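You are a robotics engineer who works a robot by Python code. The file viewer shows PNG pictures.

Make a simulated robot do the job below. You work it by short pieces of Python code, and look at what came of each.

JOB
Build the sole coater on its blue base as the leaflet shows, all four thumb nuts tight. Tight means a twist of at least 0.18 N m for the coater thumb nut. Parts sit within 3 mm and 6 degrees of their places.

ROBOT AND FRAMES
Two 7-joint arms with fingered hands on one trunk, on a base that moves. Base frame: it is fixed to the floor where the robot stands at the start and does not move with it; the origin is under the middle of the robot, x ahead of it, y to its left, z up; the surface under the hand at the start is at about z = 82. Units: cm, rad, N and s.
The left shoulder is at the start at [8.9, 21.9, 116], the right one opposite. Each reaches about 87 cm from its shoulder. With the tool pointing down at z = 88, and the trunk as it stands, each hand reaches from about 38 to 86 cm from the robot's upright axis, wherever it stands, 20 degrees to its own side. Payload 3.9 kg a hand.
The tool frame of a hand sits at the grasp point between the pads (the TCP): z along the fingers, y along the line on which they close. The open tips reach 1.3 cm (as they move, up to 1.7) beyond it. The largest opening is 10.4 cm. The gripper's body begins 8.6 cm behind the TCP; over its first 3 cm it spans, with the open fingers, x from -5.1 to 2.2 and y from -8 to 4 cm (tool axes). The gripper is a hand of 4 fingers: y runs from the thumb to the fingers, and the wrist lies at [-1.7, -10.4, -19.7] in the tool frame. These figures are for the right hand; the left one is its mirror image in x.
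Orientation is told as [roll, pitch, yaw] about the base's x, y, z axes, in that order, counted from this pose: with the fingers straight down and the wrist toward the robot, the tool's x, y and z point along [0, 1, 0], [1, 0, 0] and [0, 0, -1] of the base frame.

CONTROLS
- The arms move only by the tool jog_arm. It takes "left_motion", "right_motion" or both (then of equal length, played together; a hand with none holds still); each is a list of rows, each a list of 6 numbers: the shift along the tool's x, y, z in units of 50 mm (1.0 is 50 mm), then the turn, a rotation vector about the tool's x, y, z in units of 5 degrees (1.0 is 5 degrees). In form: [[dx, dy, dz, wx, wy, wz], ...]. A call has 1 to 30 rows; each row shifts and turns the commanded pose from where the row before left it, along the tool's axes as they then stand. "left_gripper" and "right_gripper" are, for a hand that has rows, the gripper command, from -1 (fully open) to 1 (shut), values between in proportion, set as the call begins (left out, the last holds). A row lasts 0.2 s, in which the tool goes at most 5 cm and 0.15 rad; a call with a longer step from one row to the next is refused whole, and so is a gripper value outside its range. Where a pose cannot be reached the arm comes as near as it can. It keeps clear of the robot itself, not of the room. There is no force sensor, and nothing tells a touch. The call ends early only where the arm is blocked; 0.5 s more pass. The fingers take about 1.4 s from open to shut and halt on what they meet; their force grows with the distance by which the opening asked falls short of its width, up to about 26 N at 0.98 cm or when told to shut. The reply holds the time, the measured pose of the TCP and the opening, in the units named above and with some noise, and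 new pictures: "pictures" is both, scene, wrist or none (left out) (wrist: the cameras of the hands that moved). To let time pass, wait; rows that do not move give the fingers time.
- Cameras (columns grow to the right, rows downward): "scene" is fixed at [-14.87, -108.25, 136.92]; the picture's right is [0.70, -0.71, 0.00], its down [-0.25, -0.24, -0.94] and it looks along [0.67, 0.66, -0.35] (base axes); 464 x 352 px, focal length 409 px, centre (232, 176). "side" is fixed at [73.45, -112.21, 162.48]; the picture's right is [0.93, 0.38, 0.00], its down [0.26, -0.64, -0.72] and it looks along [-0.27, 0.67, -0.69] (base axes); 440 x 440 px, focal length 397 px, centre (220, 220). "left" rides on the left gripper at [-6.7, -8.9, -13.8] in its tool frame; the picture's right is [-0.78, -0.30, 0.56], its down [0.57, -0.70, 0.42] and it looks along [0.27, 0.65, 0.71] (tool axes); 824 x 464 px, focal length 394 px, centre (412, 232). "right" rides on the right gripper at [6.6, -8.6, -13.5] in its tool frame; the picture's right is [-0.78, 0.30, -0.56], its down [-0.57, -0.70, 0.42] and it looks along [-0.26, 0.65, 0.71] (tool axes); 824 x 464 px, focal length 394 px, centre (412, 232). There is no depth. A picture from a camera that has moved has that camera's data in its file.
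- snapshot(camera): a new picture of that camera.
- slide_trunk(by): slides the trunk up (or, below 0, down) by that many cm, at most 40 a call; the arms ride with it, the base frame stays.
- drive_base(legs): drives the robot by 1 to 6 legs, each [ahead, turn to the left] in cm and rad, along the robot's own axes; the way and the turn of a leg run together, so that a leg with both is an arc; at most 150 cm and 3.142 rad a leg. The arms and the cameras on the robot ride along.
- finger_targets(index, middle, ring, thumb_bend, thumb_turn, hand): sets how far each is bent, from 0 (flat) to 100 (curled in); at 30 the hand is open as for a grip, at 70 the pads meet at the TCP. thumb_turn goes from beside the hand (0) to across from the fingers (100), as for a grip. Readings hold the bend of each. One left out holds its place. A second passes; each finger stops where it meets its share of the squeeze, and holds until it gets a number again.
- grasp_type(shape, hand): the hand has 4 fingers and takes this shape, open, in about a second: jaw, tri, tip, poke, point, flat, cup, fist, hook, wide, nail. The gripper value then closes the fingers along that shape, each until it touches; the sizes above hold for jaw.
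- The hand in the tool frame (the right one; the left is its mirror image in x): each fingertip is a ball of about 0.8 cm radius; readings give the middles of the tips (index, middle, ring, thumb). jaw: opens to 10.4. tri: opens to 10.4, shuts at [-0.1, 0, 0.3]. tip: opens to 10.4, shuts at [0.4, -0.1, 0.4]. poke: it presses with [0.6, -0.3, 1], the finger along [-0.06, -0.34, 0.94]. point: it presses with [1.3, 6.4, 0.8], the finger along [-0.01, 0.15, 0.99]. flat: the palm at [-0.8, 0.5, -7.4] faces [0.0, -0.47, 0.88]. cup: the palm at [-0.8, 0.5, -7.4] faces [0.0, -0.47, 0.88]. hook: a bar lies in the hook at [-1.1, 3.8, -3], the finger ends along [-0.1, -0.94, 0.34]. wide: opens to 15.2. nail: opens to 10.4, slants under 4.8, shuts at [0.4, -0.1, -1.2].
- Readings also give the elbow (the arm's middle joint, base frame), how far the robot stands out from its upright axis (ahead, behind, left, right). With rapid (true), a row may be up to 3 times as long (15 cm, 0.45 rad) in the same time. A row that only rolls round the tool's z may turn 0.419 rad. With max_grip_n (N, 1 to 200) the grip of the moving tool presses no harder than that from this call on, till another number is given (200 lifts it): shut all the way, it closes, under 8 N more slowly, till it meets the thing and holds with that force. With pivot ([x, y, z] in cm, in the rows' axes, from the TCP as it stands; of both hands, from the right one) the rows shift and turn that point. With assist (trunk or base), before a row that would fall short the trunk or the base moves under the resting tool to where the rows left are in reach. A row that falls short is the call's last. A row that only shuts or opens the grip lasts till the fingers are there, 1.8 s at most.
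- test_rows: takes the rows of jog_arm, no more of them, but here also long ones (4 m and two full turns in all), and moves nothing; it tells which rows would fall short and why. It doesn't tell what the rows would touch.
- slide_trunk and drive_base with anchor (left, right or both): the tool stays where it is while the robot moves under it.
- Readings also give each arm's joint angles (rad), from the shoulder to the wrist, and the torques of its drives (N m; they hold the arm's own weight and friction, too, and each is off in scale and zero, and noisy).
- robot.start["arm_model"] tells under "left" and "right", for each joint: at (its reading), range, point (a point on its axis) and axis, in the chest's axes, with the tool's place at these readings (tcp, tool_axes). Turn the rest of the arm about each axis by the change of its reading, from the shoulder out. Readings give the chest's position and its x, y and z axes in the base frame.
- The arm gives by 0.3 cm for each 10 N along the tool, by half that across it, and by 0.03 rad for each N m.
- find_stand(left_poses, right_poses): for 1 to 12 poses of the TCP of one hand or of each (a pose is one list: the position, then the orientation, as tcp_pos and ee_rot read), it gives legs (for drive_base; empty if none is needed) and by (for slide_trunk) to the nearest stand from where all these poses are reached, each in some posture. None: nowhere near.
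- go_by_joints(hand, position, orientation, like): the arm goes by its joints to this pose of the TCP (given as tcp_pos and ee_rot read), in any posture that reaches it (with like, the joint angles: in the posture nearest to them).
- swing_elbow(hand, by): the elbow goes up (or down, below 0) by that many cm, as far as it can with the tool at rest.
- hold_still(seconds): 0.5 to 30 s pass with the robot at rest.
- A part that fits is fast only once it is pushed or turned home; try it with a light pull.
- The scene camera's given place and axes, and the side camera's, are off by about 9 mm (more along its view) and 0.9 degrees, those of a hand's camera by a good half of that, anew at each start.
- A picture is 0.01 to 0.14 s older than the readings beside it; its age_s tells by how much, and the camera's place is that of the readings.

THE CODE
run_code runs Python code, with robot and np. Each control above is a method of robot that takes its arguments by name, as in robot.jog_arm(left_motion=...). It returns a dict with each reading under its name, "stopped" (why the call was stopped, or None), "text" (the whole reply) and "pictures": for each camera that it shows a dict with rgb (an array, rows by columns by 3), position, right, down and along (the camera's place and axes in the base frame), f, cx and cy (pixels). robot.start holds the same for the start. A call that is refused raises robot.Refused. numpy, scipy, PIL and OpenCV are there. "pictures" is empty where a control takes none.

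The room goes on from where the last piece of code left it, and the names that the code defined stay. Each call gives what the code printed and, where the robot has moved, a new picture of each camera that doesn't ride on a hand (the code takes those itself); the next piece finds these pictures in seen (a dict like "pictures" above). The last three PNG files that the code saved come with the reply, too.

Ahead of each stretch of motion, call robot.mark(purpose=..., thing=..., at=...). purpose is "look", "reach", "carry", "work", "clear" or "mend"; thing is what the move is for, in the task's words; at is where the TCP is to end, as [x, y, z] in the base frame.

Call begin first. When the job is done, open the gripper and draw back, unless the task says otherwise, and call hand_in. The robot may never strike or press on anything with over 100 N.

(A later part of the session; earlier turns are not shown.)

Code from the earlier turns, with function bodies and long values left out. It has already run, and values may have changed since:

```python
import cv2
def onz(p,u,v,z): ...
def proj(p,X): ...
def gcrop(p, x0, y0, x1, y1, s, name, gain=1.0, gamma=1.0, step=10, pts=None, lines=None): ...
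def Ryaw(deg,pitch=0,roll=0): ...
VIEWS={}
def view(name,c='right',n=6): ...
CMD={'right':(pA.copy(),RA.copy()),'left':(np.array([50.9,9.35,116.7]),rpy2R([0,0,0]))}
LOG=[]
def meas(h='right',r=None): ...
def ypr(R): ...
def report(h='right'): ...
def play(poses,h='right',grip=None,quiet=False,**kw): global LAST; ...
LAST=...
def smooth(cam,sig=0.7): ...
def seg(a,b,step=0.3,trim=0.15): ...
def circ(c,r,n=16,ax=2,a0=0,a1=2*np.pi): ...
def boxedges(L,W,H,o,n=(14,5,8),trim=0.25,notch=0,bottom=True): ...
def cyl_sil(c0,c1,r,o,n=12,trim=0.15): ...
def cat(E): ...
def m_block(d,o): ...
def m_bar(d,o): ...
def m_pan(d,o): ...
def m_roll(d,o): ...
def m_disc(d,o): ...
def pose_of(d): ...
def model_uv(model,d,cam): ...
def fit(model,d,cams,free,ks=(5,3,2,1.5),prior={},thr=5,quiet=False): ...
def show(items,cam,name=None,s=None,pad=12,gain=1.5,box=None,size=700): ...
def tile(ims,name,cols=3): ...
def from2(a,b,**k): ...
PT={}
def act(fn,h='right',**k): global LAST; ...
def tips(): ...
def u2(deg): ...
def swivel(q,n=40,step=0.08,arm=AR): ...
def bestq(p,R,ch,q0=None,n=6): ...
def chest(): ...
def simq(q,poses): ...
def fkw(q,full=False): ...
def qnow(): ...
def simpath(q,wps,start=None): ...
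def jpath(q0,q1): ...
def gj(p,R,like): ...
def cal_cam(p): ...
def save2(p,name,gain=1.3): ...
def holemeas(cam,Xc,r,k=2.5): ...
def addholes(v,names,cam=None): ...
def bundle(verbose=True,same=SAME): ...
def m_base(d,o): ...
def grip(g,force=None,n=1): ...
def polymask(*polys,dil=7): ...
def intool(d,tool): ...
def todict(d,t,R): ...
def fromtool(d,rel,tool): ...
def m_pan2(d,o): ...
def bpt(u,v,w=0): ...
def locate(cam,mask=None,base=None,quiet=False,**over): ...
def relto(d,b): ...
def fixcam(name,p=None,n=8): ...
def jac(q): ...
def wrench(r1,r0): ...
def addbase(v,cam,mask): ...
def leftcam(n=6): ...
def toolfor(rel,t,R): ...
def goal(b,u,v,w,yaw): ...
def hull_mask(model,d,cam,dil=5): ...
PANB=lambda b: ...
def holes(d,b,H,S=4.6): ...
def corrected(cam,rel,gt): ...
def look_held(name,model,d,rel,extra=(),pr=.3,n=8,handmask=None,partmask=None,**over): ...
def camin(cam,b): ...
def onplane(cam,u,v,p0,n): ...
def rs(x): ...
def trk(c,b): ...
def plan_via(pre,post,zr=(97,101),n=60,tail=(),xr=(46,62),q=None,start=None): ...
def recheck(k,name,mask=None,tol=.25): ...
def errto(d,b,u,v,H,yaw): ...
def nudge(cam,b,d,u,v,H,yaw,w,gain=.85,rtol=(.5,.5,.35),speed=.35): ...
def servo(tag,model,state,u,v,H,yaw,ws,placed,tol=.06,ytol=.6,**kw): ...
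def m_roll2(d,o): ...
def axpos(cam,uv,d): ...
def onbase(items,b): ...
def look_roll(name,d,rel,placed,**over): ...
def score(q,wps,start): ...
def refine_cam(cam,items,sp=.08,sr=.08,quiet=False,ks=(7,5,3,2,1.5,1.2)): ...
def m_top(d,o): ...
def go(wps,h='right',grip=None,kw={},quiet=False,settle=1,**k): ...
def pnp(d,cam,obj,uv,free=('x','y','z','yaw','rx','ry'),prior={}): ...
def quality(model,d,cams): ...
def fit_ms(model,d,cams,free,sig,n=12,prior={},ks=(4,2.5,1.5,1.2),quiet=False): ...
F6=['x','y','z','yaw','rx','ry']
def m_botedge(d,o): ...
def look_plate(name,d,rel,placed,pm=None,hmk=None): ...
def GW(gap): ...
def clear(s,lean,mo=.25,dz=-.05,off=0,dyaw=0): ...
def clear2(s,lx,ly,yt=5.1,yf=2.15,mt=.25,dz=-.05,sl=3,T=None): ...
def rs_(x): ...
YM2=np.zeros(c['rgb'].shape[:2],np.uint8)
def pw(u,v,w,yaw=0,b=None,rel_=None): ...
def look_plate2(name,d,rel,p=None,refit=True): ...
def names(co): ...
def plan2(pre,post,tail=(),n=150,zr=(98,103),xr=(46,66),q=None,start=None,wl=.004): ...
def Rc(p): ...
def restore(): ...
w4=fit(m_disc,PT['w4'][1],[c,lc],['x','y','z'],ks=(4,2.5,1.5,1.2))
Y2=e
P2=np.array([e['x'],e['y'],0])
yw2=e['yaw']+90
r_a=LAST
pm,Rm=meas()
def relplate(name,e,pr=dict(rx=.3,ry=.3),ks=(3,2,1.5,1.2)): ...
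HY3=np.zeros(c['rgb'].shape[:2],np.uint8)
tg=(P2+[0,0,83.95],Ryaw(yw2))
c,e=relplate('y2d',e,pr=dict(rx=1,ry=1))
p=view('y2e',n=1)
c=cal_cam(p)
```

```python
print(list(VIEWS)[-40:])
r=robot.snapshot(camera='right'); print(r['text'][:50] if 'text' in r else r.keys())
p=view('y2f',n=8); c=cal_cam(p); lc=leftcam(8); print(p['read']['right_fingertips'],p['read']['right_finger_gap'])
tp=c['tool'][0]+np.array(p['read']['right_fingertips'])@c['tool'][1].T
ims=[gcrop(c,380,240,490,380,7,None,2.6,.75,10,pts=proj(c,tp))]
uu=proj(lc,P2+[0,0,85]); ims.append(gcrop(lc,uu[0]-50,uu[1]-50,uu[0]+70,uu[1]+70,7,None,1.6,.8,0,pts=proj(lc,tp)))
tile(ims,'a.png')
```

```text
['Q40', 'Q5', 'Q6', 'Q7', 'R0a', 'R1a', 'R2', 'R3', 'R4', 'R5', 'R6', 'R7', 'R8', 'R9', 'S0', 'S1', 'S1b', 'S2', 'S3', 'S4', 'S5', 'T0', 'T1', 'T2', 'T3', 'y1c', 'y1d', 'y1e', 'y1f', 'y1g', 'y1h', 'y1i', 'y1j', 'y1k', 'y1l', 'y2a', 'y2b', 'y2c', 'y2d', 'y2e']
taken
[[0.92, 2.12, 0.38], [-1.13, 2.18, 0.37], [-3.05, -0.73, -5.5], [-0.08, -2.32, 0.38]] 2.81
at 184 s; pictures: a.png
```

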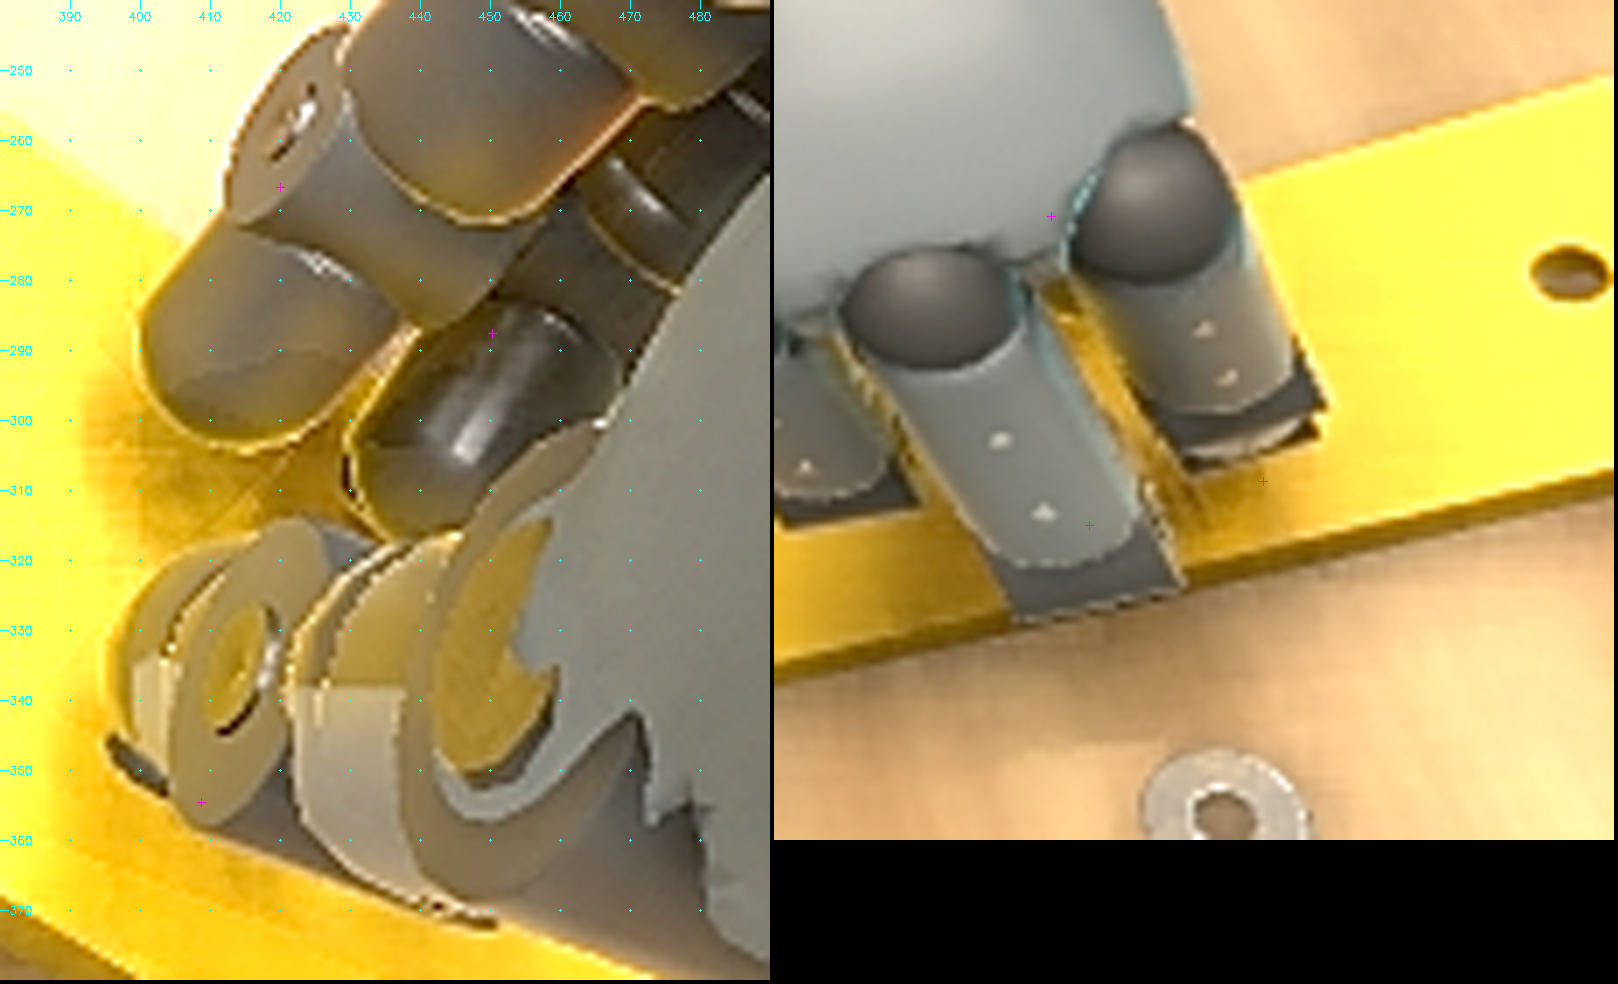

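```python
ims=[]
for k in ['S1b','S2','S3','S4','S5','T2','T3']:
    v_=VIEWS[k]; cv_=cal_cam(v_); T_=np.array(v_['read']['right_fingertips']); print(k,v_['read']['time_s'],v_['cam'],T_.tolist())
    ims.append(gcrop(cv_,300,190,520,464,2,None,1.7,.85,20,pts=proj(cv_,cv_['tool'][0]+T_@cv_['tool'][1].T)))
tile(ims,'a.png',4)
```

```text
S1b 121.8 right [[1.0, 3.87, 0.37], [-1.05, 3.89, 0.35], [-3.02, -0.72, -5.46], [0.0, -3.87, 0.3]]
S2 123.8 right [[0.86, 2.85, 0.42], [-1.12, 2.84, 0.44], [-2.93, -0.75, -5.71], [0.02, -3.62, 0.28]]
S3 125.3 right [[0.92, 2.37, 0.37], [-1.05, 2.42, 0.39], [-2.98, -0.36, -6.38], [-0.17, -3.12, 0.31]]
S4 127.0 right [[0.92, 2.37, 0.37], [-1.05, 2.42, 0.39], [-2.98, -0.36, -6.38], [0.02, -3.08, 0.36]]
S5 131.7 right [[0.69, 0.69, 0.56], [-1.06, 0.57, 0.37], [-3.07, -0.7, -5.44], [0.04, -1.16, 0.34]]
T2 144.7 right [[1.41, 7.34, -0.68], [-1.1, 7.47, -0.51], [-3.67, 6.79, -0.53], [-0.04, -7.41, -0.66]]
T3 147.5 right [[1.4, 7.21, -0.55], [-1.13, 7.26, -0.45], [-3.5, 6.62, -0.4], [-0.04, -7.3, -0.52]]
at 184 s; pictures: a.png
```

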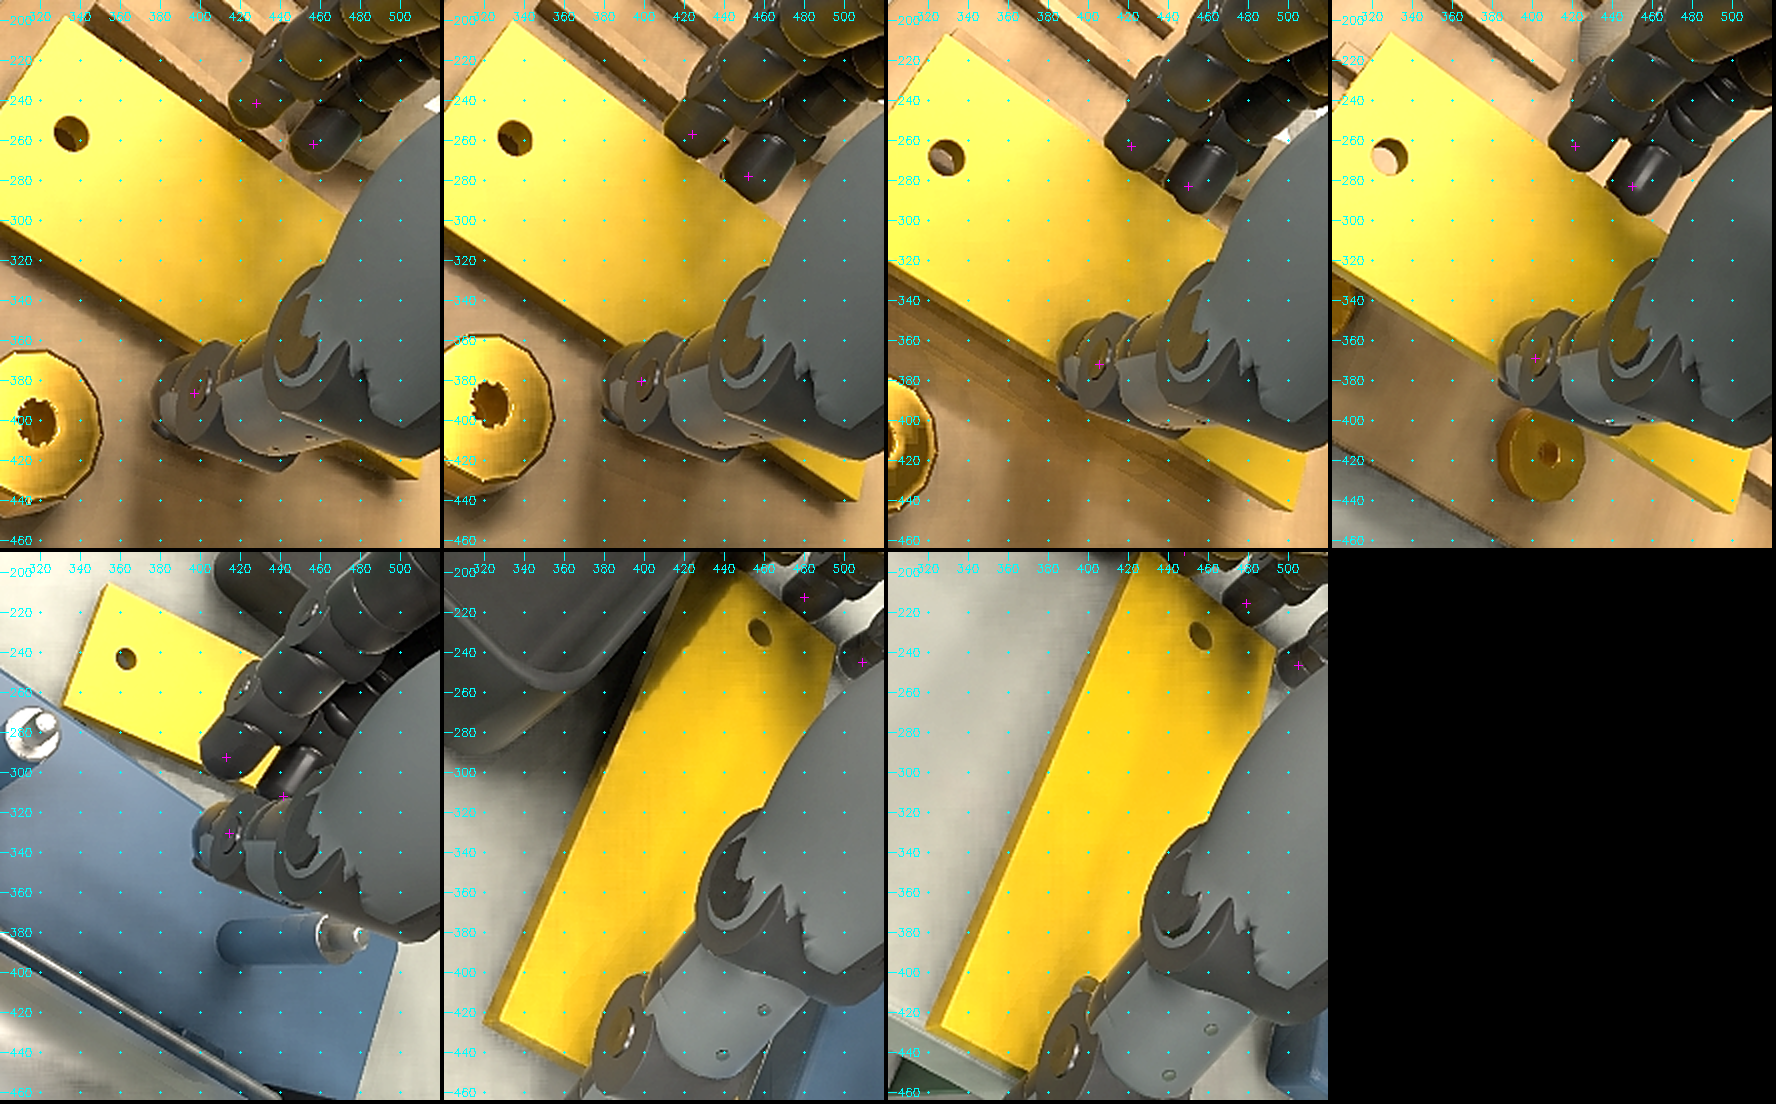

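```python
for i,(c_,r) in enumerate(LOG[:40]):
    T_=np.array(r['right_fingertips']); print(i,r['time_s'],r['right_shape'],'z',round(r['right_tcp_pos'][2],2),'gap',r['right_finger_gap'],'ty',T_[:,1].round(2),'tz',T_[:,2].round(2),r['right_bend'])
```

```text
0 10.3 jaw z 104.12 gap 8.02 ty [ 4.73  4.8   4.81 -4.88] tz [0.42 0.33 0.04 0.32] [39.0, 39.0, 39.0, 39.0, 99.0]
1 11.2 tri z 104.08 gap 9.3 ty [ 5.83  6.   -0.69 -6.05] tz [ 0.21  0.35 -4.84  0.14] [32.0, 30.0, 92.0, 36.0, 98.0]
2 16.0 tri z 103.95 gap 9.43 ty [ 5.82  6.   -0.73 -6.07] tz [ 0.2   0.35 -5.42  0.12] [31.0, 30.0, 95.0, 35.0, 98.0]
3 17.5 tri z 109.96 gap 9.43 ty [ 5.82  6.   -0.73 -6.07] tz [ 0.2   0.35 -5.42  0.12] [31.0, 30.0, 95.0, 35.0, 98.0]
4 23.0 tri z 94.02 gap 9.43 ty [ 5.82  6.   -0.73 -6.07] tz [ 0.2   0.35 -5.42  0.12] [31.0, 30.0, 95.0, 35.0, 98.0]
5 25.3 tri z 84.82 gap 7.4 ty [ 4.28  4.33 -0.73 -4.55] tz [ 0.44  0.4  -5.42  0.25] [42.0, 42.0, 95.0, 41.0, 99.0]
6 27.2 tri z 84.83 gap 5.28 ty [ 2.36  2.4  -0.71 -4.55] tz [ 0.37  0.38 -5.59  0.25] [57.0, 57.0, 96.0, 43.0, 99.0]
7 28.7 tri z 91.67 gap 5.04 ty [ 2.36  2.4  -0.48 -4.53] tz [ 0.37  0.38 -6.47  0.29] [57.0, 58.0, 100.0, 44.0, 99.0]
8 33.3 tri z 99.0 gap 5.07 ty [ 2.36  2.4  -0.36 -4.53] tz [ 0.37  0.38 -6.42  0.29] [58.0, 58.0, 100.0, 45.0, 99.0]
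9 35.2 tri z 87.0 gap 5.07 ty [ 2.36  2.4  -0.36 -4.53] tz [ 0.37  0.38 -6.42  0.29] [58.0, 58.0, 100.0, 45.0, 99.0]
10 36.1 tri z 86.05 gap 5.02 ty [ 2.36  2.31 -0.36 -4.53] tz [ 0.37  0.35 -6.42  0.29] [58.0, 58.0, 100.0, 45.0, 99.0]
11 37.2 tri z 85.54 gap 4.98 ty [ 2.36  2.42 -0.36 -4.53] tz [ 0.37  0.43 -6.42  0.29] [58.0, 58.0, 100.0, 45.0, 99.0]
12 38.9 tri z 85.68 gap 8.74 ty [ 4.76  5.01 -0.65 -5.15] tz [ 0.41  0.42 -5.41  0.31] [38.0, 38.0, 95.0, 36.0, 98.0]
13 44.0 tri z 93.0 gap 8.5 ty [ 4.76  5.01 -0.65 -5.1 ] tz [ 0.41  0.42 -5.41  0.36] [38.0, 38.0, 95.0, 37.0, 98.0]
14 44.9 jaw z 92.98 gap 9.32 ty [ 5.83  6.09  5.12 -6.04] tz [0.32 0.45 0.3  0.04] [32.0, 30.0, 36.0, 36.0, 98.0]
15 48.7 jaw z 85.98 gap 4.35 ty [ 2.98  3.    2.91 -3.09] tz [0.44 0.33 0.11 0.31] [53.0, 53.0, 53.0, 54.0, 100.0]
16 50.0 fingers z 86.13 gap 1.78 ty [ 2.22  2.12  2.91 -1.02] tz [0.6  0.52 0.11 0.25] [57.0, 59.0, 53.0, 68.0, 100.0]
17 51.5 jaw z 85.88 gap 3.38 ty [ 2.37  2.39  3.18 -2.45] tz [0.35 0.35 0.15 0.29] [57.0, 57.0, 51.0, 57.0, 100.0]
18 52.1 jaw z 86.08 gap 3.31 ty [ 2.37  2.39  2.51 -2.45] tz [0.35 0.35 0.11 0.29] [58.0, 57.0, 57.0, 58.0, 100.0]
19 53.6 jaw z 86.05 gap 1.65 ty [ 1.61  1.35  1.14 -1.73] tz [0.47 0.38 0.15 0.27] [64.0, 65.0, 66.0, 63.0, 100.0]
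20 55.1 jaw z 92.97 gap 1.57 ty [ 1.49  1.35  1.14 -1.73] tz [0.36 0.38 0.15 0.27] [64.0, 65.0, 67.0, 63.0, 100.0]
21 59.4 jaw z 99.0 gap 1.6 ty [ 1.49  1.35  1.14 -1.81] tz [0.36 0.38 0.15 0.36] [65.0, 65.0, 67.0, 63.0, 100.0]
22 60.2 jaw z 98.74 gap 1.6 ty [ 1.49  1.35  1.14 -1.81] tz [0.36 0.38 0.15 0.36] [65.0, 65.0, 67.0, 63.0, 100.0]
23 60.8 jaw z 98.47 gap 1.6 ty [ 1.49  1.35  1.14 -1.81] tz [0.36 0.38 0.15 0.36] [65.0, 65.0, 67.0, 63.0, 100.0]
24 62.1 jaw z 97.78 gap 1.6 ty [ 1.49  1.35  1.14 -1.81] tz [0.36 0.38 0.15 0.36] [65.0, 65.0, 66.0, 63.0, 100.0]
25 64.9 jaw z 87.88 gap 1.6 ty [ 1.49  1.35  1.14 -1.81] tz [0.36 0.38 0.15 0.36] [65.0, 66.0, 67.0, 63.0, 100.0]
26 66.2 jaw z 87.85 gap 3.9 ty [ 2.93  2.87  2.85 -3.03] tz [ 0.36  0.42 -0.02  0.36] [54.0, 54.0, 54.0, 55.0, 100.0]
27 71.8 jaw z 92.45 gap 3.9 ty [ 2.93  2.87  2.85 -3.03] tz [ 0.36  0.42 -0.02  0.36] [54.0, 54.0, 54.0, 55.0, 100.0]
28 73.5 jaw z 85.98 gap 3.9 ty [ 2.93  2.87  2.85 -3.03] tz [ 0.36  0.42 -0.02  0.36] [54.0, 54.0, 54.0, 55.0, 100.0]
29 75.2 jaw z 86.01 gap 1.31 ty [ 1.52  1.64  1.48 -1.69] tz [0.38 0.35 0.07 0.28] [64.0, 64.0, 65.0, 66.0, 100.0]
30 81.6 jaw z 99.04 gap 1.32 ty [ 1.52  1.64  1.48 -1.69] tz [0.38 0.35 0.07 0.28] [64.0, 64.0, 65.0, 65.0, 100.0]
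31 82.1 jaw z 98.67 gap 1.32 ty [ 1.52  1.64  1.48 -1.69] tz [0.38 0.35 0.07 0.28] [64.0, 64.0, 65.0, 65.0, 100.0]
32 83.5 jaw z 97.53 gap 1.32 ty [ 1.52  1.64  1.48 -1.69] tz [0.38 0.35 0.07 0.28] [64.0, 64.0, 65.0, 65.0, 100.0]
33 86.7 jaw z 88.02 gap 1.32 ty [ 1.52  1.64  1.48 -1.69] tz [0.38 0.35 0.07 0.28] [64.0, 64.0, 65.0, 65.0, 100.0]
34 88.0 jaw z 88.05 gap 4.17 ty [ 2.84  2.92  2.89 -3.03] tz [0.38 0.34 0.   0.36] [53.0, 54.0, 54.0, 56.0, 100.0]
35 94.1 jaw z 92.51 gap 5.95 ty [ 3.74  3.79  3.81 -3.88] tz [ 0.42  0.38 -0.03  0.29] [47.0, 47.0, 47.0, 47.0, 100.0]
36 95.8 jaw z 85.37 gap 5.91 ty [ 3.74  3.79  3.81 -3.88] tz [ 0.42  0.38 -0.03  0.29] [47.0, 47.0, 47.0, 47.0, 100.0]
37 97.0 jaw z 85.16 gap 5.92 ty [ 3.74  3.79  3.81 -3.88] tz [ 0.42  0.38 -0.03  0.29] [47.0, 47.0, 47.0, 47.0, 100.0]
38 98.7 jaw z 85.13 gap 3.61 ty [ 2.58  2.59  2.69 -2.75] tz [0.39 0.48 0.08 0.34] [56.0, 56.0, 55.0, 59.0, 100.0]
39 100.7 jaw z 91.39 gap 3.46 ty [ 2.58  2.59  2.69 -2.75] tz [0.39 0.48 0.08 0.34] [56.0, 56.0, 55.0, 60.0, 100.0]
at 184 s; pictures: none, as the robot has not moved
```

```python
ims=[]
for k in ['y1c','y1d','y1g','y2b','y2d','y2e','S3','S4']:
    v_=VIEWS[k]; cv_=cal_cam(v_); T_=np.array(v_['read']['right_fingertips']); t,R=cv_['tool']
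    u_=proj(cv_,t+R@T_[3]); 
    lines=[proj(cv_,np.array([t+R@(T_[3]+[.5,yy,zz]) for yy in(-.8,.4)])) for zz in(.6,.9,1.2)]+[proj(cv_,np.array([t+R@(T_[3]+[.5,yy,zz]) for zz in(.6,1.2)])) for yy in(-.8,-.4,0,.4)]
    print(k,T_[3],u_.round())
    ims.append(gcrop(cv_,u_[0]-32,u_[1]-22,u_[0]+22,u_[1]+34,8,None,2.8,.7,10,pts=u_,lines=lines))
tile(ims,'a.png',4)
```

```text
y1c [-0.01 -5.96  0.14] [382. 439.]
y1d [ 0.17 -5.21  0.34] [382. 417.]
y1g [ 0.34 -4.42  0.33] [386. 396.]
y2b [-0.03 -3.81  0.31] [398. 386.]
y2d [-0.02 -3.31  0.24] [402. 374.]
y2e [-0.08 -2.32  0.38] [409. 355.]
S3 [-0.17 -3.12  0.31] [406. 372.]
S4 [ 0.02 -3.08  0.36] [402. 369.]
at 184 s; pictures: a.png
```

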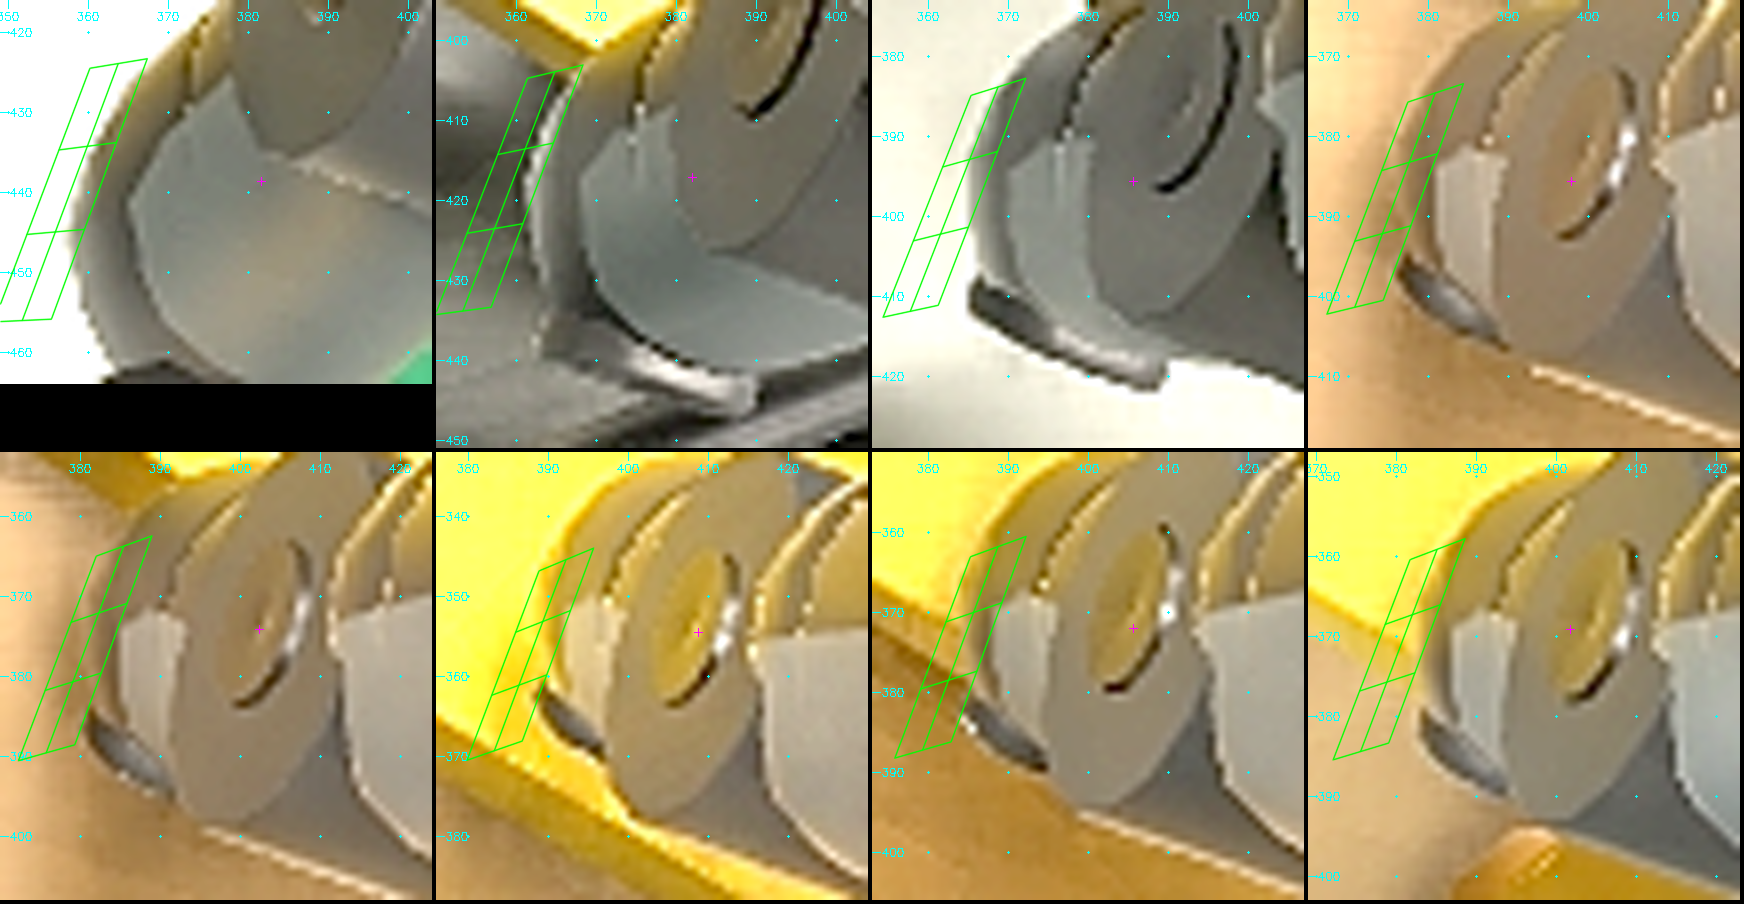

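```python
ims=[]
for k in ['S1b','S2','S3','S4']:
    v_=VIEWS[k]; cv_=cal_cam(v_); T_=np.array(v_['read']['right_fingertips']); t,R=cv_['tool']; cv_['mask']=cv2.dilate(HY3,np.ones((5,5),np.uint8))
    cv2.fillPoly(cv_['mask'],[np.array([(383,360),(395,340),(440,320),(470,300),(470,410),(385,400)])],1)
    best=None
    for z0 in (.3,.9):
      for y0 in (-.6,0):
        Rl=np.array([[1,0,0],[0,-1,0],[0,0,-1.]])
        d0=fromtool(PT['y2'][1],(np.array([0,y0,z0]),Rl),(t,R))
        try: d1=fit(m_top,d0,[cv_],F6,ks=(12,8,5,3,2,1.5),quiet=True)
        except Exception as ex: continue
        qy=quality(m_top,d1,[cv_])
        if best is None or qy>best[0]: best=(qy,d1)
    d1=best[1]; t4,R4=pose_of(d1); tp=t+T_@R.T
    print(k,round(best[0],2),{a:round(float(d1[a]),2) for a in F6},((tp-t4)@R4).round(2)[[0,1,3]].tolist())
    ims.append(show([(m_top,d1)],cv_,box=(260,190,520,464),s=2,gain=1.2))
tile(ims,'a.png',4)
```

```text
S1b 5.21 {'x': 42.18, 'y': -5.59, 'z': 84.34, 'yaw': -168.07, 'rx': -14.35, 'ry': 0.95} [[1.11, -3.98, -0.07], [-0.94, -3.99, -0.09], [0.13, 3.75, 0.46]]
S2 5.09 {'x': 42.4, 'y': -6.13, 'z': 84.19, 'yaw': -169.95, 'rx': -13.29, 'ry': 0.21} [[1.12, -3.22, -0.03], [-0.86, -3.27, -0.07], [0.07, 3.2, 0.41]]
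S3 4.65 {'x': 42.57, 'y': -6.26, 'z': 86.03, 'yaw': -169.16, 'rx': -19.31, 'ry': 1.35} [[1.15, -3.1, -0.05], [-0.82, -3.17, -0.13], [-0.02, 2.31, 0.78]]
S4 4.12 {'x': 43.93, 'y': -9.34, 'z': 89.96, 'yaw': -170.71, 'rx': -1.3, 'ry': 0.93} [[1.15, -3.12, -0.06], [-0.82, -3.21, -0.14], [0.11, 2.25, 0.74]]
at 184 s; pictures: none, as the robot has not moved
```

```python
Ls=[r for c_,r in LOG if r['time_s']>160]
for r in Ls: print(r['time_s'],np.round(r['right_tcp_pos'],2),np.round(r['right_joint torques'],2))
rr={r['time_s']:r for r in Ls}
ks_=sorted(rr); 
for a_,b_ in [(164.7,160.7),(164.7,162.2),(169.0,ks_[[i for i,k in enumerate(ks_) if k>171][0]]),(170.2,ks_[[i for i,k in enumerate(ks_) if k>171][0]])]:
    print(a_,b_,wrench(rr[a_],rr[b_])[0].round(2))
ca=cal_cam(VIEWS['y2a']); t4,R4=pose_of(Y2)
def pl_(X): return ((np.array(X)-t4)@R4).round(2)
for nm,u_,v_,z_ in [('corner',246.5,153.5,82.87),('+y edge',400,260,82.87),('front edge',120,275,82.87),('table front',100,162,82),('table front',185,100,82),('table +y',310,100,82),('table +y',440,205,82),('h2',162,286,87.65),('h2',105,277,87.65)]:
    print(nm,onz(ca,u_,v_,z_).round(2),pl_(onz(ca,u_,v_,z_)))
print('w4',pl_([w4['x'],w4['y'],w4['z']]))
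h2=PT['h2'][1]; th,Rh_=pose_of(h2); print([pl_(th+Rh_@[a*3.4,b_,0]) for a in(1,-1) for b_ in(1,-1)])
```

```text
160.7 [ 46.39 -39.09  87.06] [10.73  3.28  0.55  8.02 -1.15  0.33  0.04]
162.2 [ 46.27 -39.59  83.9 ] [10.21  4.27  1.8   8.11 -1.24  0.35  0.06]
163.3 [ 46.24 -39.58  83.9 ] [ 9.8   4.94  2.16  8.06 -1.69  0.37  0.16]
164.7 [ 46.58 -39.7   87.91] [10.88  4.02  0.05  8.57 -1.22  0.39  0.1 ]
168.3 [ 50.94 -60.    91.62] [11.14 11.49  1.08  8.97 -1.29  0.78  0.12]
169.0 [ 50.82 -59.98  91.15] [11.25 11.28  0.96  8.82 -1.23  0.71  0.11]
170.2 [ 50.89 -60.02  90.3 ] [10.87 11.1   1.16  8.89 -1.14  0.7   0.02]
170.8 [ 50.93 -59.88  89.93] [10.64 10.02  1.38  7.07 -0.58  0.43  0.06]
171.9 [ 50.94 -59.8   89.85] [11.17 11.2   1.02  8.34 -1.14  0.67  0.07]
178.2 [40.72 30.46 90.89] [14.7  -1.24  9.05  6.39 -0.55  0.83  0.06]
179.8 [40.87 30.34 84.02] [13.4  -1.77  7.49  6.54 -0.46  0.71  0.06]
180.6 [40.81 30.47 84.08] [12.97 -1.73  6.84  5.47 -0.4   0.52  0.02]
182.1 [40.83 30.48 84.11] [13.95 -1.6   7.15  4.93 -0.58  0.35  0.03]
183.4 [40.88 30.43 85.5 ] [15.22 -2.67  8.26  6.2  -0.5   0.87  0.07]
164.7 160.7 [ 0.38 -0.39 -1.31 -0.03  0.21 -0.07]
164.7 162.2 [ 0.54 -4.06 -1.05  0.44  0.34 -0.27]
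169.0 171.9 [ 1.42 -1.26 -0.56  0.22  0.32 -0.14]
170.2 171.9 [ 3.12 -1.67 -0.3   0.25  0.63 -0.42]
corner [27.51 35.77 82.87] [-12.19   7.49  -0.65]
+y edge [40.23 38.12 82.87] [ 0.73  7.75 -0.65]
front edge [29.13 25.34 82.87] [-12.29  -3.07  -0.65]
table front [23.35 29.31 82.  ] [-17.35   1.79  -1.52]
table front [22.13 36.21 82.  ] [-17.43   8.8   -1.52]
table +y [26.36 44.75 82.  ] [-11.88  16.54  -1.52]
table +y [40.58 46.9  82.  ] [ 2.5  16.35 -1.52]
h2 [31.66 24.74 87.65] [-9.89 -4.06  4.13]
h2 [30.1  23.72 87.65] [-11.6   -4.82   4.13]
w4 [ 1.24  5.26 -0.43]
[array([-11.76,  -4.67,   4.12]), array([-9.94, -3.84,  4.12]), array([ -8.95, -10.86,   4.12]), array([ -7.13, -10.03,   4.12])]
at 184 s; pictures: none, as the robot has not moved
```

```python
c=cal_cam(VIEWS['y2f']); mk=HY3.copy(); cv2.fillPoly(mk,[np.array([(392,345),(395,270),(440,200),(500,280),(470,380),(410,365)])],1); c['mask']=mk
e=fit(m_top,e,[c],['x','y','z','yaw'],ks=(4,3,2,1.5,1.2))
Y2=e; t4,R4=pose_of(dict(e,rx=0,ry=0)); zb=82.87
def pose_tips(u,v,hf,ht,T_,yaw=None,mid=None):
    """hand pose with pinch middle at plate-frame (u,v); finger / thumb ball centres hf / ht above the board"""
    f=(T_[0]+T_[1])/2; th=T_[3]; sp=f[1]-th[1]
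    pit=np.degrees(np.arcsin(((ht-hf)-(f[2]-th[2]))/sp))
    R=Ryaw(Y2['yaw']+90 if yaw is None else yaw,pit); m=(f+th)/2
    X=t4+R4@[u,v,0]; X[2]=zb+(hf+ht)/2
    return X-R@m,R
T_=np.array([[.84,2.2,.36],[-1.13,2.22,.39],[0,0,0],[.17,-5.21,.34]])
for hf,ht in((1.0,.78),(.45,.72)):
    p_,R__=pose_tips(0,0,hf,ht,T_); print(p_,ypr(R__),(p_+T_@R__.T)[:,2]-zb)
robot.mark(purpose='mend',thing='second yellow plate (slide it to the board edge to grip it)',at=pose_tips(-6.9,5.2,.45,.72,T_)[0].tolist())
act('finger_targets',index=59,middle=59,thumb_bend=36,hand='right'); print(tips().tolist(),LAST['right_bend'])
```

```text
x=40.86(0.00) y=30.09(0.01) z=83.65(0.02) yaw=10.49(0.06) n [59] rms 0.21
[40.598 31.55  84.169] [100.486  -1.969  -0.   ] [1.015 0.985 1.299 0.78 ]
[40.593 31.573 83.765] [100.486   1.815  -0.   ] [0.465 0.435 0.895 0.72 ]
[[0.86, 1.23, 0.59], [-1.07, 1.38, 0.38], [-2.96, -0.72, -5.47], [-0.59, -4.45, 0.44]] [64.0, 65.0, 95.0, 36.0, 100.0]
at 186 s; pictures: scene, side
```

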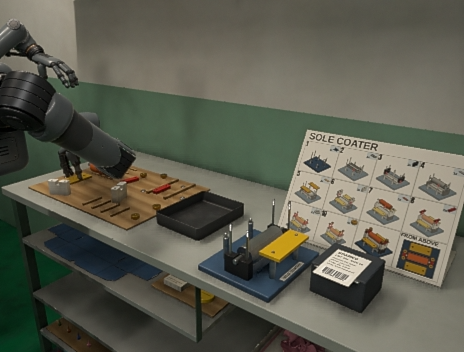

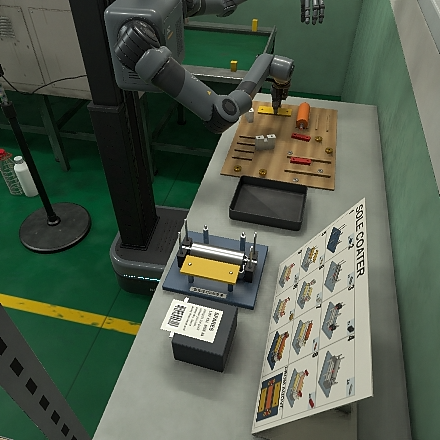

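```python
p_,R__=pose_tips(0,0,1.0,.78,T_)
go([(p_+[0,0,1.15],R__)],v=.7,kw=dict(max_grip_n=5)); print(tips().tolist(),LAST['right_bend'])
```

```text
t=186.6 right tcp [40.71 31.65 85.16] ypr [100.4  -1.8  -0.2] err [ 0.11  0.1  -0.16] rerr [-0.15 -0.26 -0.11] gap 5.57 stop None q [ 0.87  0.12 -1.07  1.48  0.99 -1.04 -0.26] ch 120.85
[[0.73, 1.71, 0.65], [-1.18, 2.19, 0.37], [-2.96, -0.72, -5.47], [-0.66, -5.16, 0.32]] [61.0, 59.0, 95.0, 36.0, 100.0]
at 187 s; pictures: scene, side
```

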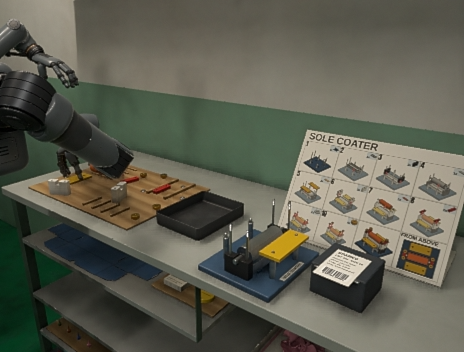

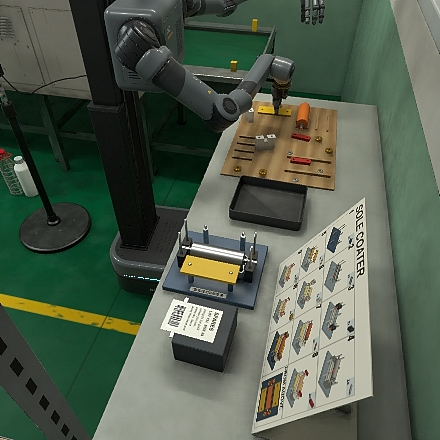

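```python
act('finger_targets',index=59,thumb_turn=97,hand='right'); print(tips().tolist(),LAST['right_bend'])
T_=tips(); gap_=(T_[0,1]+T_[1,1])/2-T_[3,1]; print(gap_)
if gap_>7.15 and abs(T_[0,1]-T_[1,1])<.25:
    p_,R__=pose_tips(0,0,1.0,.8,T_)
    go([(p_,R__)],v=.45); print(tips().tolist(),LAST['right_bend'])
    HY4=YM2.copy(); cv2.fillPoly(HY4,[np.array([(403,270),(420,220),(465,178),(530,138),(824,138),(824,400),(470,400),(465,310),(432,300)])],1); cv2.fillPoly(HY4,[np.array([(358,400),(372,385),(400,360),(440,440),(430,448),(358,445)])],1)
    HY3o=HY3; HY3=HY4
    c,e=relplate('y2g',e); show([(m_top,e)],c,'a.png',box=(260,170,520,464),s=3,gain=1.3)
```

```text
[[0.89, 2.36, 0.58], [-1.18, 2.19, 0.37], [-2.96, -0.72, -5.47], [0.42, -5.42, 0.3]] [56.0, 59.0, 95.0, 35.0, 95.0]
7.695
t=189.2 right tcp [40.78 31.73 84.32] ypr [100.3  -2.9   0. ] err [0.07 0.09 0.09] rerr [ 0.13  0.02 -0.22] gap 6.43 stop None q [ 0.85  0.12 -1.08  1.47  0.99 -1.01 -0.29] ch 120.85
[[0.95, 2.48, 0.62], [-1.18, 2.19, 0.37], [-2.96, -0.72, -5.47], [0.42, -5.42, 0.3]] [55.0, 59.0, 95.0, 36.0, 95.0]
x=40.83(0.00) y=30.02(0.01) z=83.69(0.02) yaw=10.41(0.09) rx=-0.24(0.16) ry=-0.09(0.16) n [70] rms 0.21
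[[-0.71, 4.11, 0.14], [1.42, 3.8, 0.37], [-0.2, -3.8, 0.02]]
at 189 s; pictures: scene, side, a.png
```

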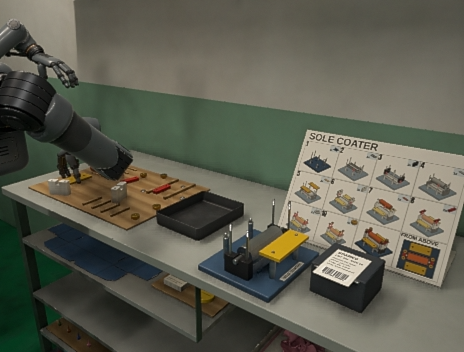

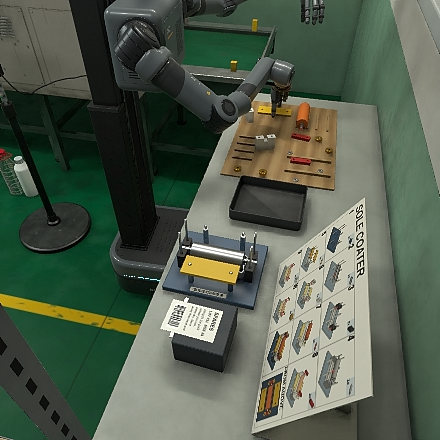

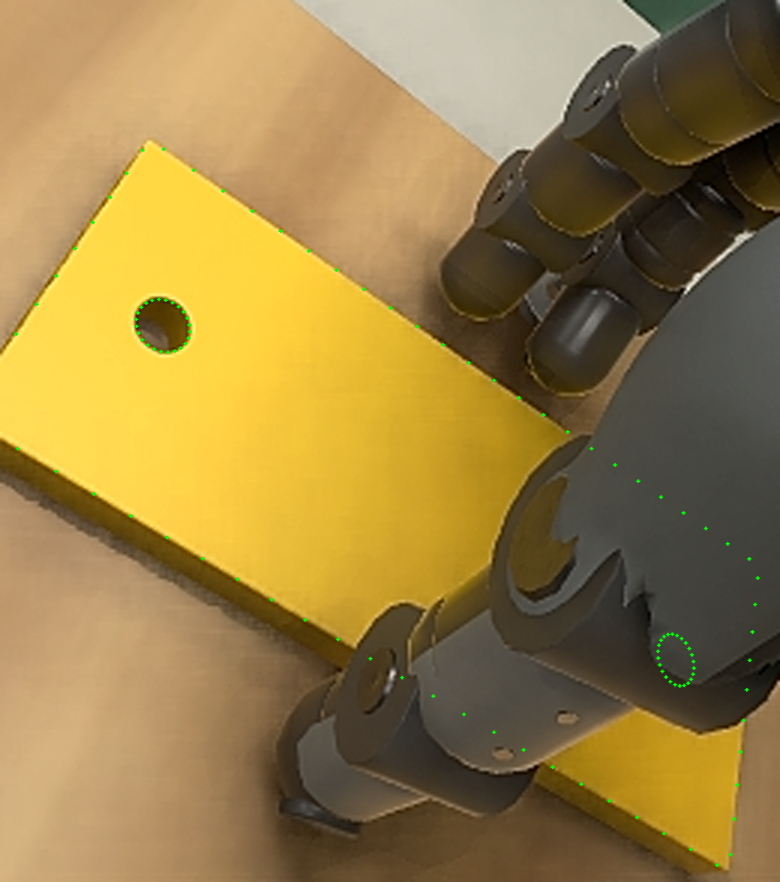

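```python
act('finger_targets',index=64,middle=64,thumb_bend=48,hand='right'); print(tips().tolist(),LAST['right_bend']); report()
c,e=relplate('y2h',e,ks=(6,4,3,2,1.5,1.2)); show([(m_top,e)],c,'a.png',box=(260,170,520,464),s=3,gain=1.3)
```

```text
[[0.81, 1.79, 0.47], [-1.12, 1.75, 0.36], [-2.96, -0.72, -5.47], [0.34, -4.72, 0.3]] [62.0, 62.0, 95.0, 43.0, 97.0]
t=190.4 right tcp [40.78 31.74 84.33] ypr [100.4  -2.9  -0. ] err [0.07 0.1  0.1 ] rerr [ 0.13  0.02 -0.1 ] gap 4.96 stop None q [ 0.85  0.12 -1.08  1.47  0.99 -1.01 -0.29] ch 120.84
x=40.77(0.00) y=30.23(0.01) z=83.70(0.02) yaw=9.82(0.09) rx=-0.50(0.17) ry=-0.08(0.17) n [67] rms 0.23
[[-0.59, 3.2, 0.25], [1.34, 3.17, 0.36], [-0.07, -3.3, 0.03]]
at 190 s; pictures: scene, side, a.png
```

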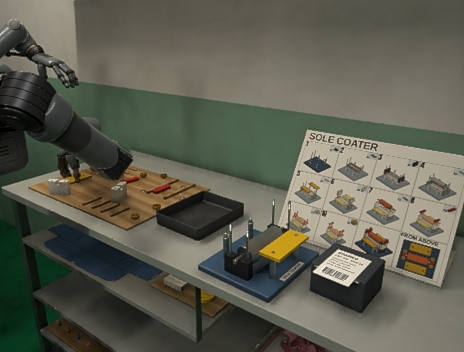

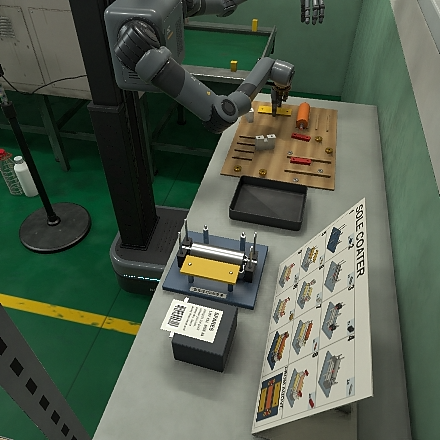

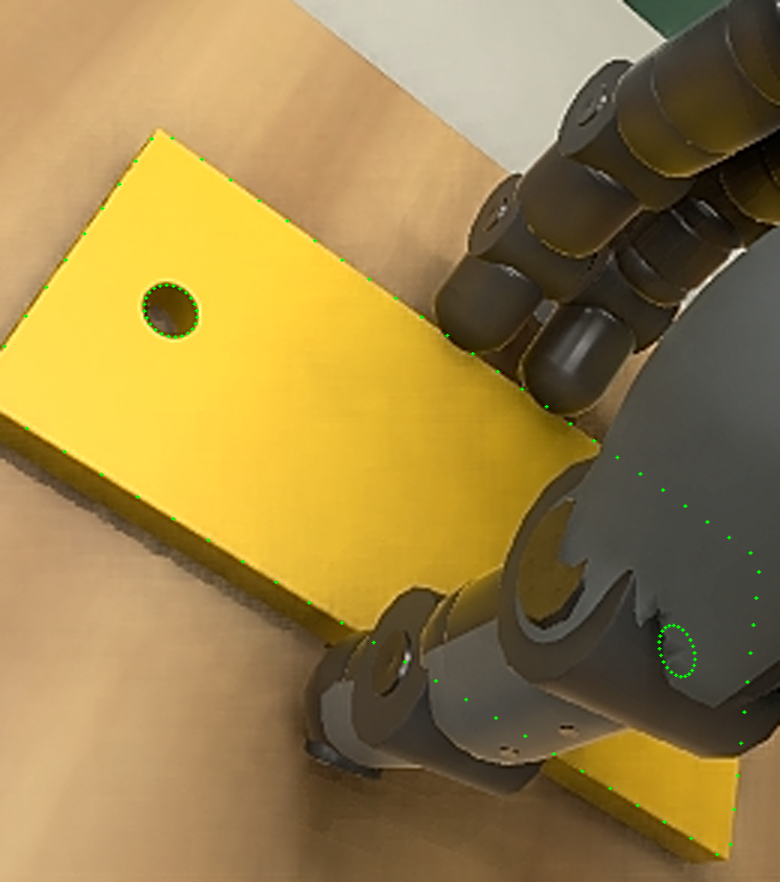

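```python
B0=np.array([27.51,35.77,0]); ea=u2(10.5); en=u2(100.5)
def bco(X): return np.array([(np.array(X)-B0)@ea,(np.array(X)-B0)@en])
pc=np.array([e['x'],e['y'],0]); a0,n0=bco(pc); print(a0,n0,bco([w4['x'],w4['y'],0]))
cs_,Rs_=CMD['right']; rel=intool(e,c['tool'])
def sl(a,n,dz=.03): return (cs_+ea*(a-a0)+en*(n-n0)+[0,0,dz],Rs_)
go([sl(a0-2,n0),sl(5.4,-6.5)],v=1.2,acc=.6); print(tips().tolist())
p=view('y2i',n=1); e=fromtool(e,rel,cal_cam(p)['tool'])
c,e=relplate('y2i',e,ks=(8,5,3,2,1.5,1.2)); print(bco([e['x'],e['y'],0])); show([(m_top,e),(m_disc,w4)],c,'a.png',box=(200,100,620,464),s=2,gain=1.3)
```

```text
12.0322070571918 -7.862288697290709 [13.384 -2.509]
t=192.1 right tcp [34.   31.89 84.3 ] ypr [100.3  -2.9  -0.1] err [0.06 0.12 0.04] rerr [ 0.15 -0.09 -0.22] gap 4.96 stop None q [ 0.77  0.12 -1.16  1.63  0.82 -1.04 -0.11] ch 120.85
[[0.86, 1.69, 0.39], [-1.1, 1.76, 0.4], [-2.96, -0.72, -5.47], [0.35, -4.85, 0.33]]
x=34.10(0.00) y=30.39(0.01) z=83.63(0.02) yaw=8.95(0.09) rx=-0.32(0.17) ry=-0.10(0.17) n [68] rms 0.23
[[-0.74, 3.14, 0.36], [1.21, 3.26, 0.36], [-0.09, -3.38, 0.05]]
[ 5.499 -6.494]
at 192 s; pictures: scene, side, a.png
```

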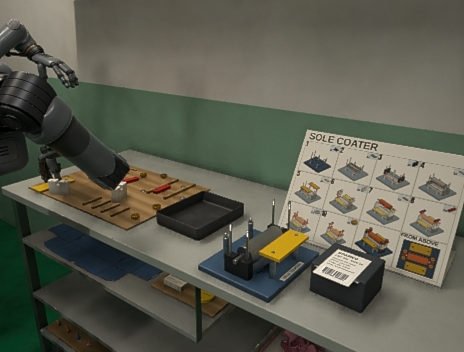

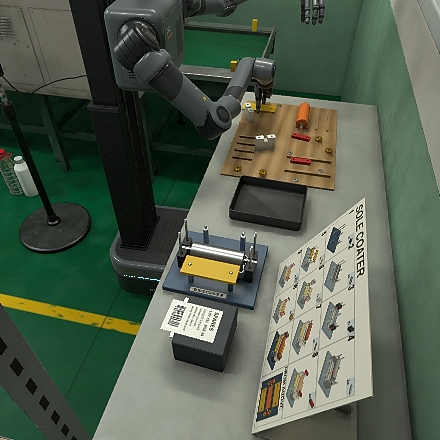

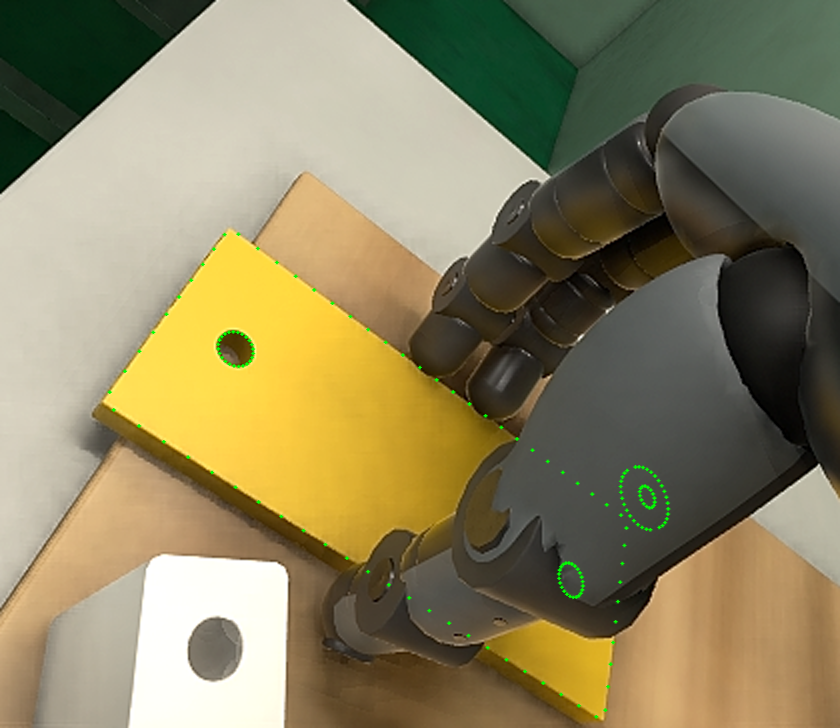

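```python
go([sl(5.3,-2.35)],v=1.1,acc=.6)
p=view('y2j',n=1); e=fromtool(e,rel,cal_cam(p)['tool'])
c,e=relplate('y2j',e,ks=(8,5,3,2,1.5,1.2)); print(bco([e['x'],e['y'],0]))
ims=[show([(m_top,e),(m_disc,w4)],c,box=(240,150,560,464),s=2,gain=1.3)]
if bco([e['x'],e['y'],0])[1]>-2.65:
    act('finger_targets',index=59,middle=59,hand='right'); print(tips().tolist(),LAST['right_bend'])
    T_=tips(); c_,R_c=CMD['right']; Rn=Ryaw(ypr(R_c)[0],2.3); th=c_+R_c@T_[3]
    go([(th-Rn@T_[3]+[0,0,-.03],Rn)],v=.4,w=.04); print(tips().tolist(),LAST['right_bend'])
    c,e=relplate('y2k',e,ks=(4,3,2,1.5,1.2)); ims.append(show([(m_top,e),(m_disc,w4)],c,box=(240,150,560,464),s=2,gain=1.3))
tile(ims,'a.png')
```

```text
t=193.5 right tcp [33.29 35.73 84.25] ypr [100.4  -2.9  -0. ] err [ 0.21 -0.1  -0.01] rerr [ 0.13  0.02 -0.1 ] gap 4.96 stop None q [ 0.83 -0.01 -1.17  1.48  0.83 -1.01 -0.11] ch 120.85
x=33.36(0.00) y=34.18(0.01) z=83.68(0.02) yaw=8.63(0.09) rx=-0.41(0.16) ry=-0.04(0.17) n [69] rms 0.22
[[-0.73, 3.18, 0.39], [1.18, 3.16, 0.38], [-0.04, -3.34, 0.07]]
[ 5.459 -2.63 ]
[[0.9, 2.01, 0.34], [-1.07, 2.1, 0.42], [-2.96, -0.72, -5.47], [0.27, -4.9, 0.3]] [60.0, 60.0, 95.0, 38.0, 97.0]
t=195.4 right tcp [33.03 35.85 83.94] ypr [100.3   2.2  -0.1] err [-0.05 -0.01  0.14] rerr [ 0.09 -0.1  -0.16] gap 5.37 stop None q [ 0.93 -0.02 -1.23  1.43  0.88 -1.03 -0.04] ch 120.82
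[[0.88, 2.03, 0.42], [-1.07, 2.1, 0.42], [-2.96, -0.72, -5.47], [0.27, -4.9, 0.3]] [60.0, 60.0, 95.0, 41.0, 97.0]
x=33.22(0.00) y=34.17(0.02) z=83.64(0.03) yaw=8.48(0.12) rx=-0.43(0.29) ry=-0.12(0.25) n [35] rms 0.23
[[-0.8, 3.64, -0.26], [1.14, 3.78, -0.26], [0.02, -3.26, 0.07]]
at 195 s; pictures: scene, side, a.png
```

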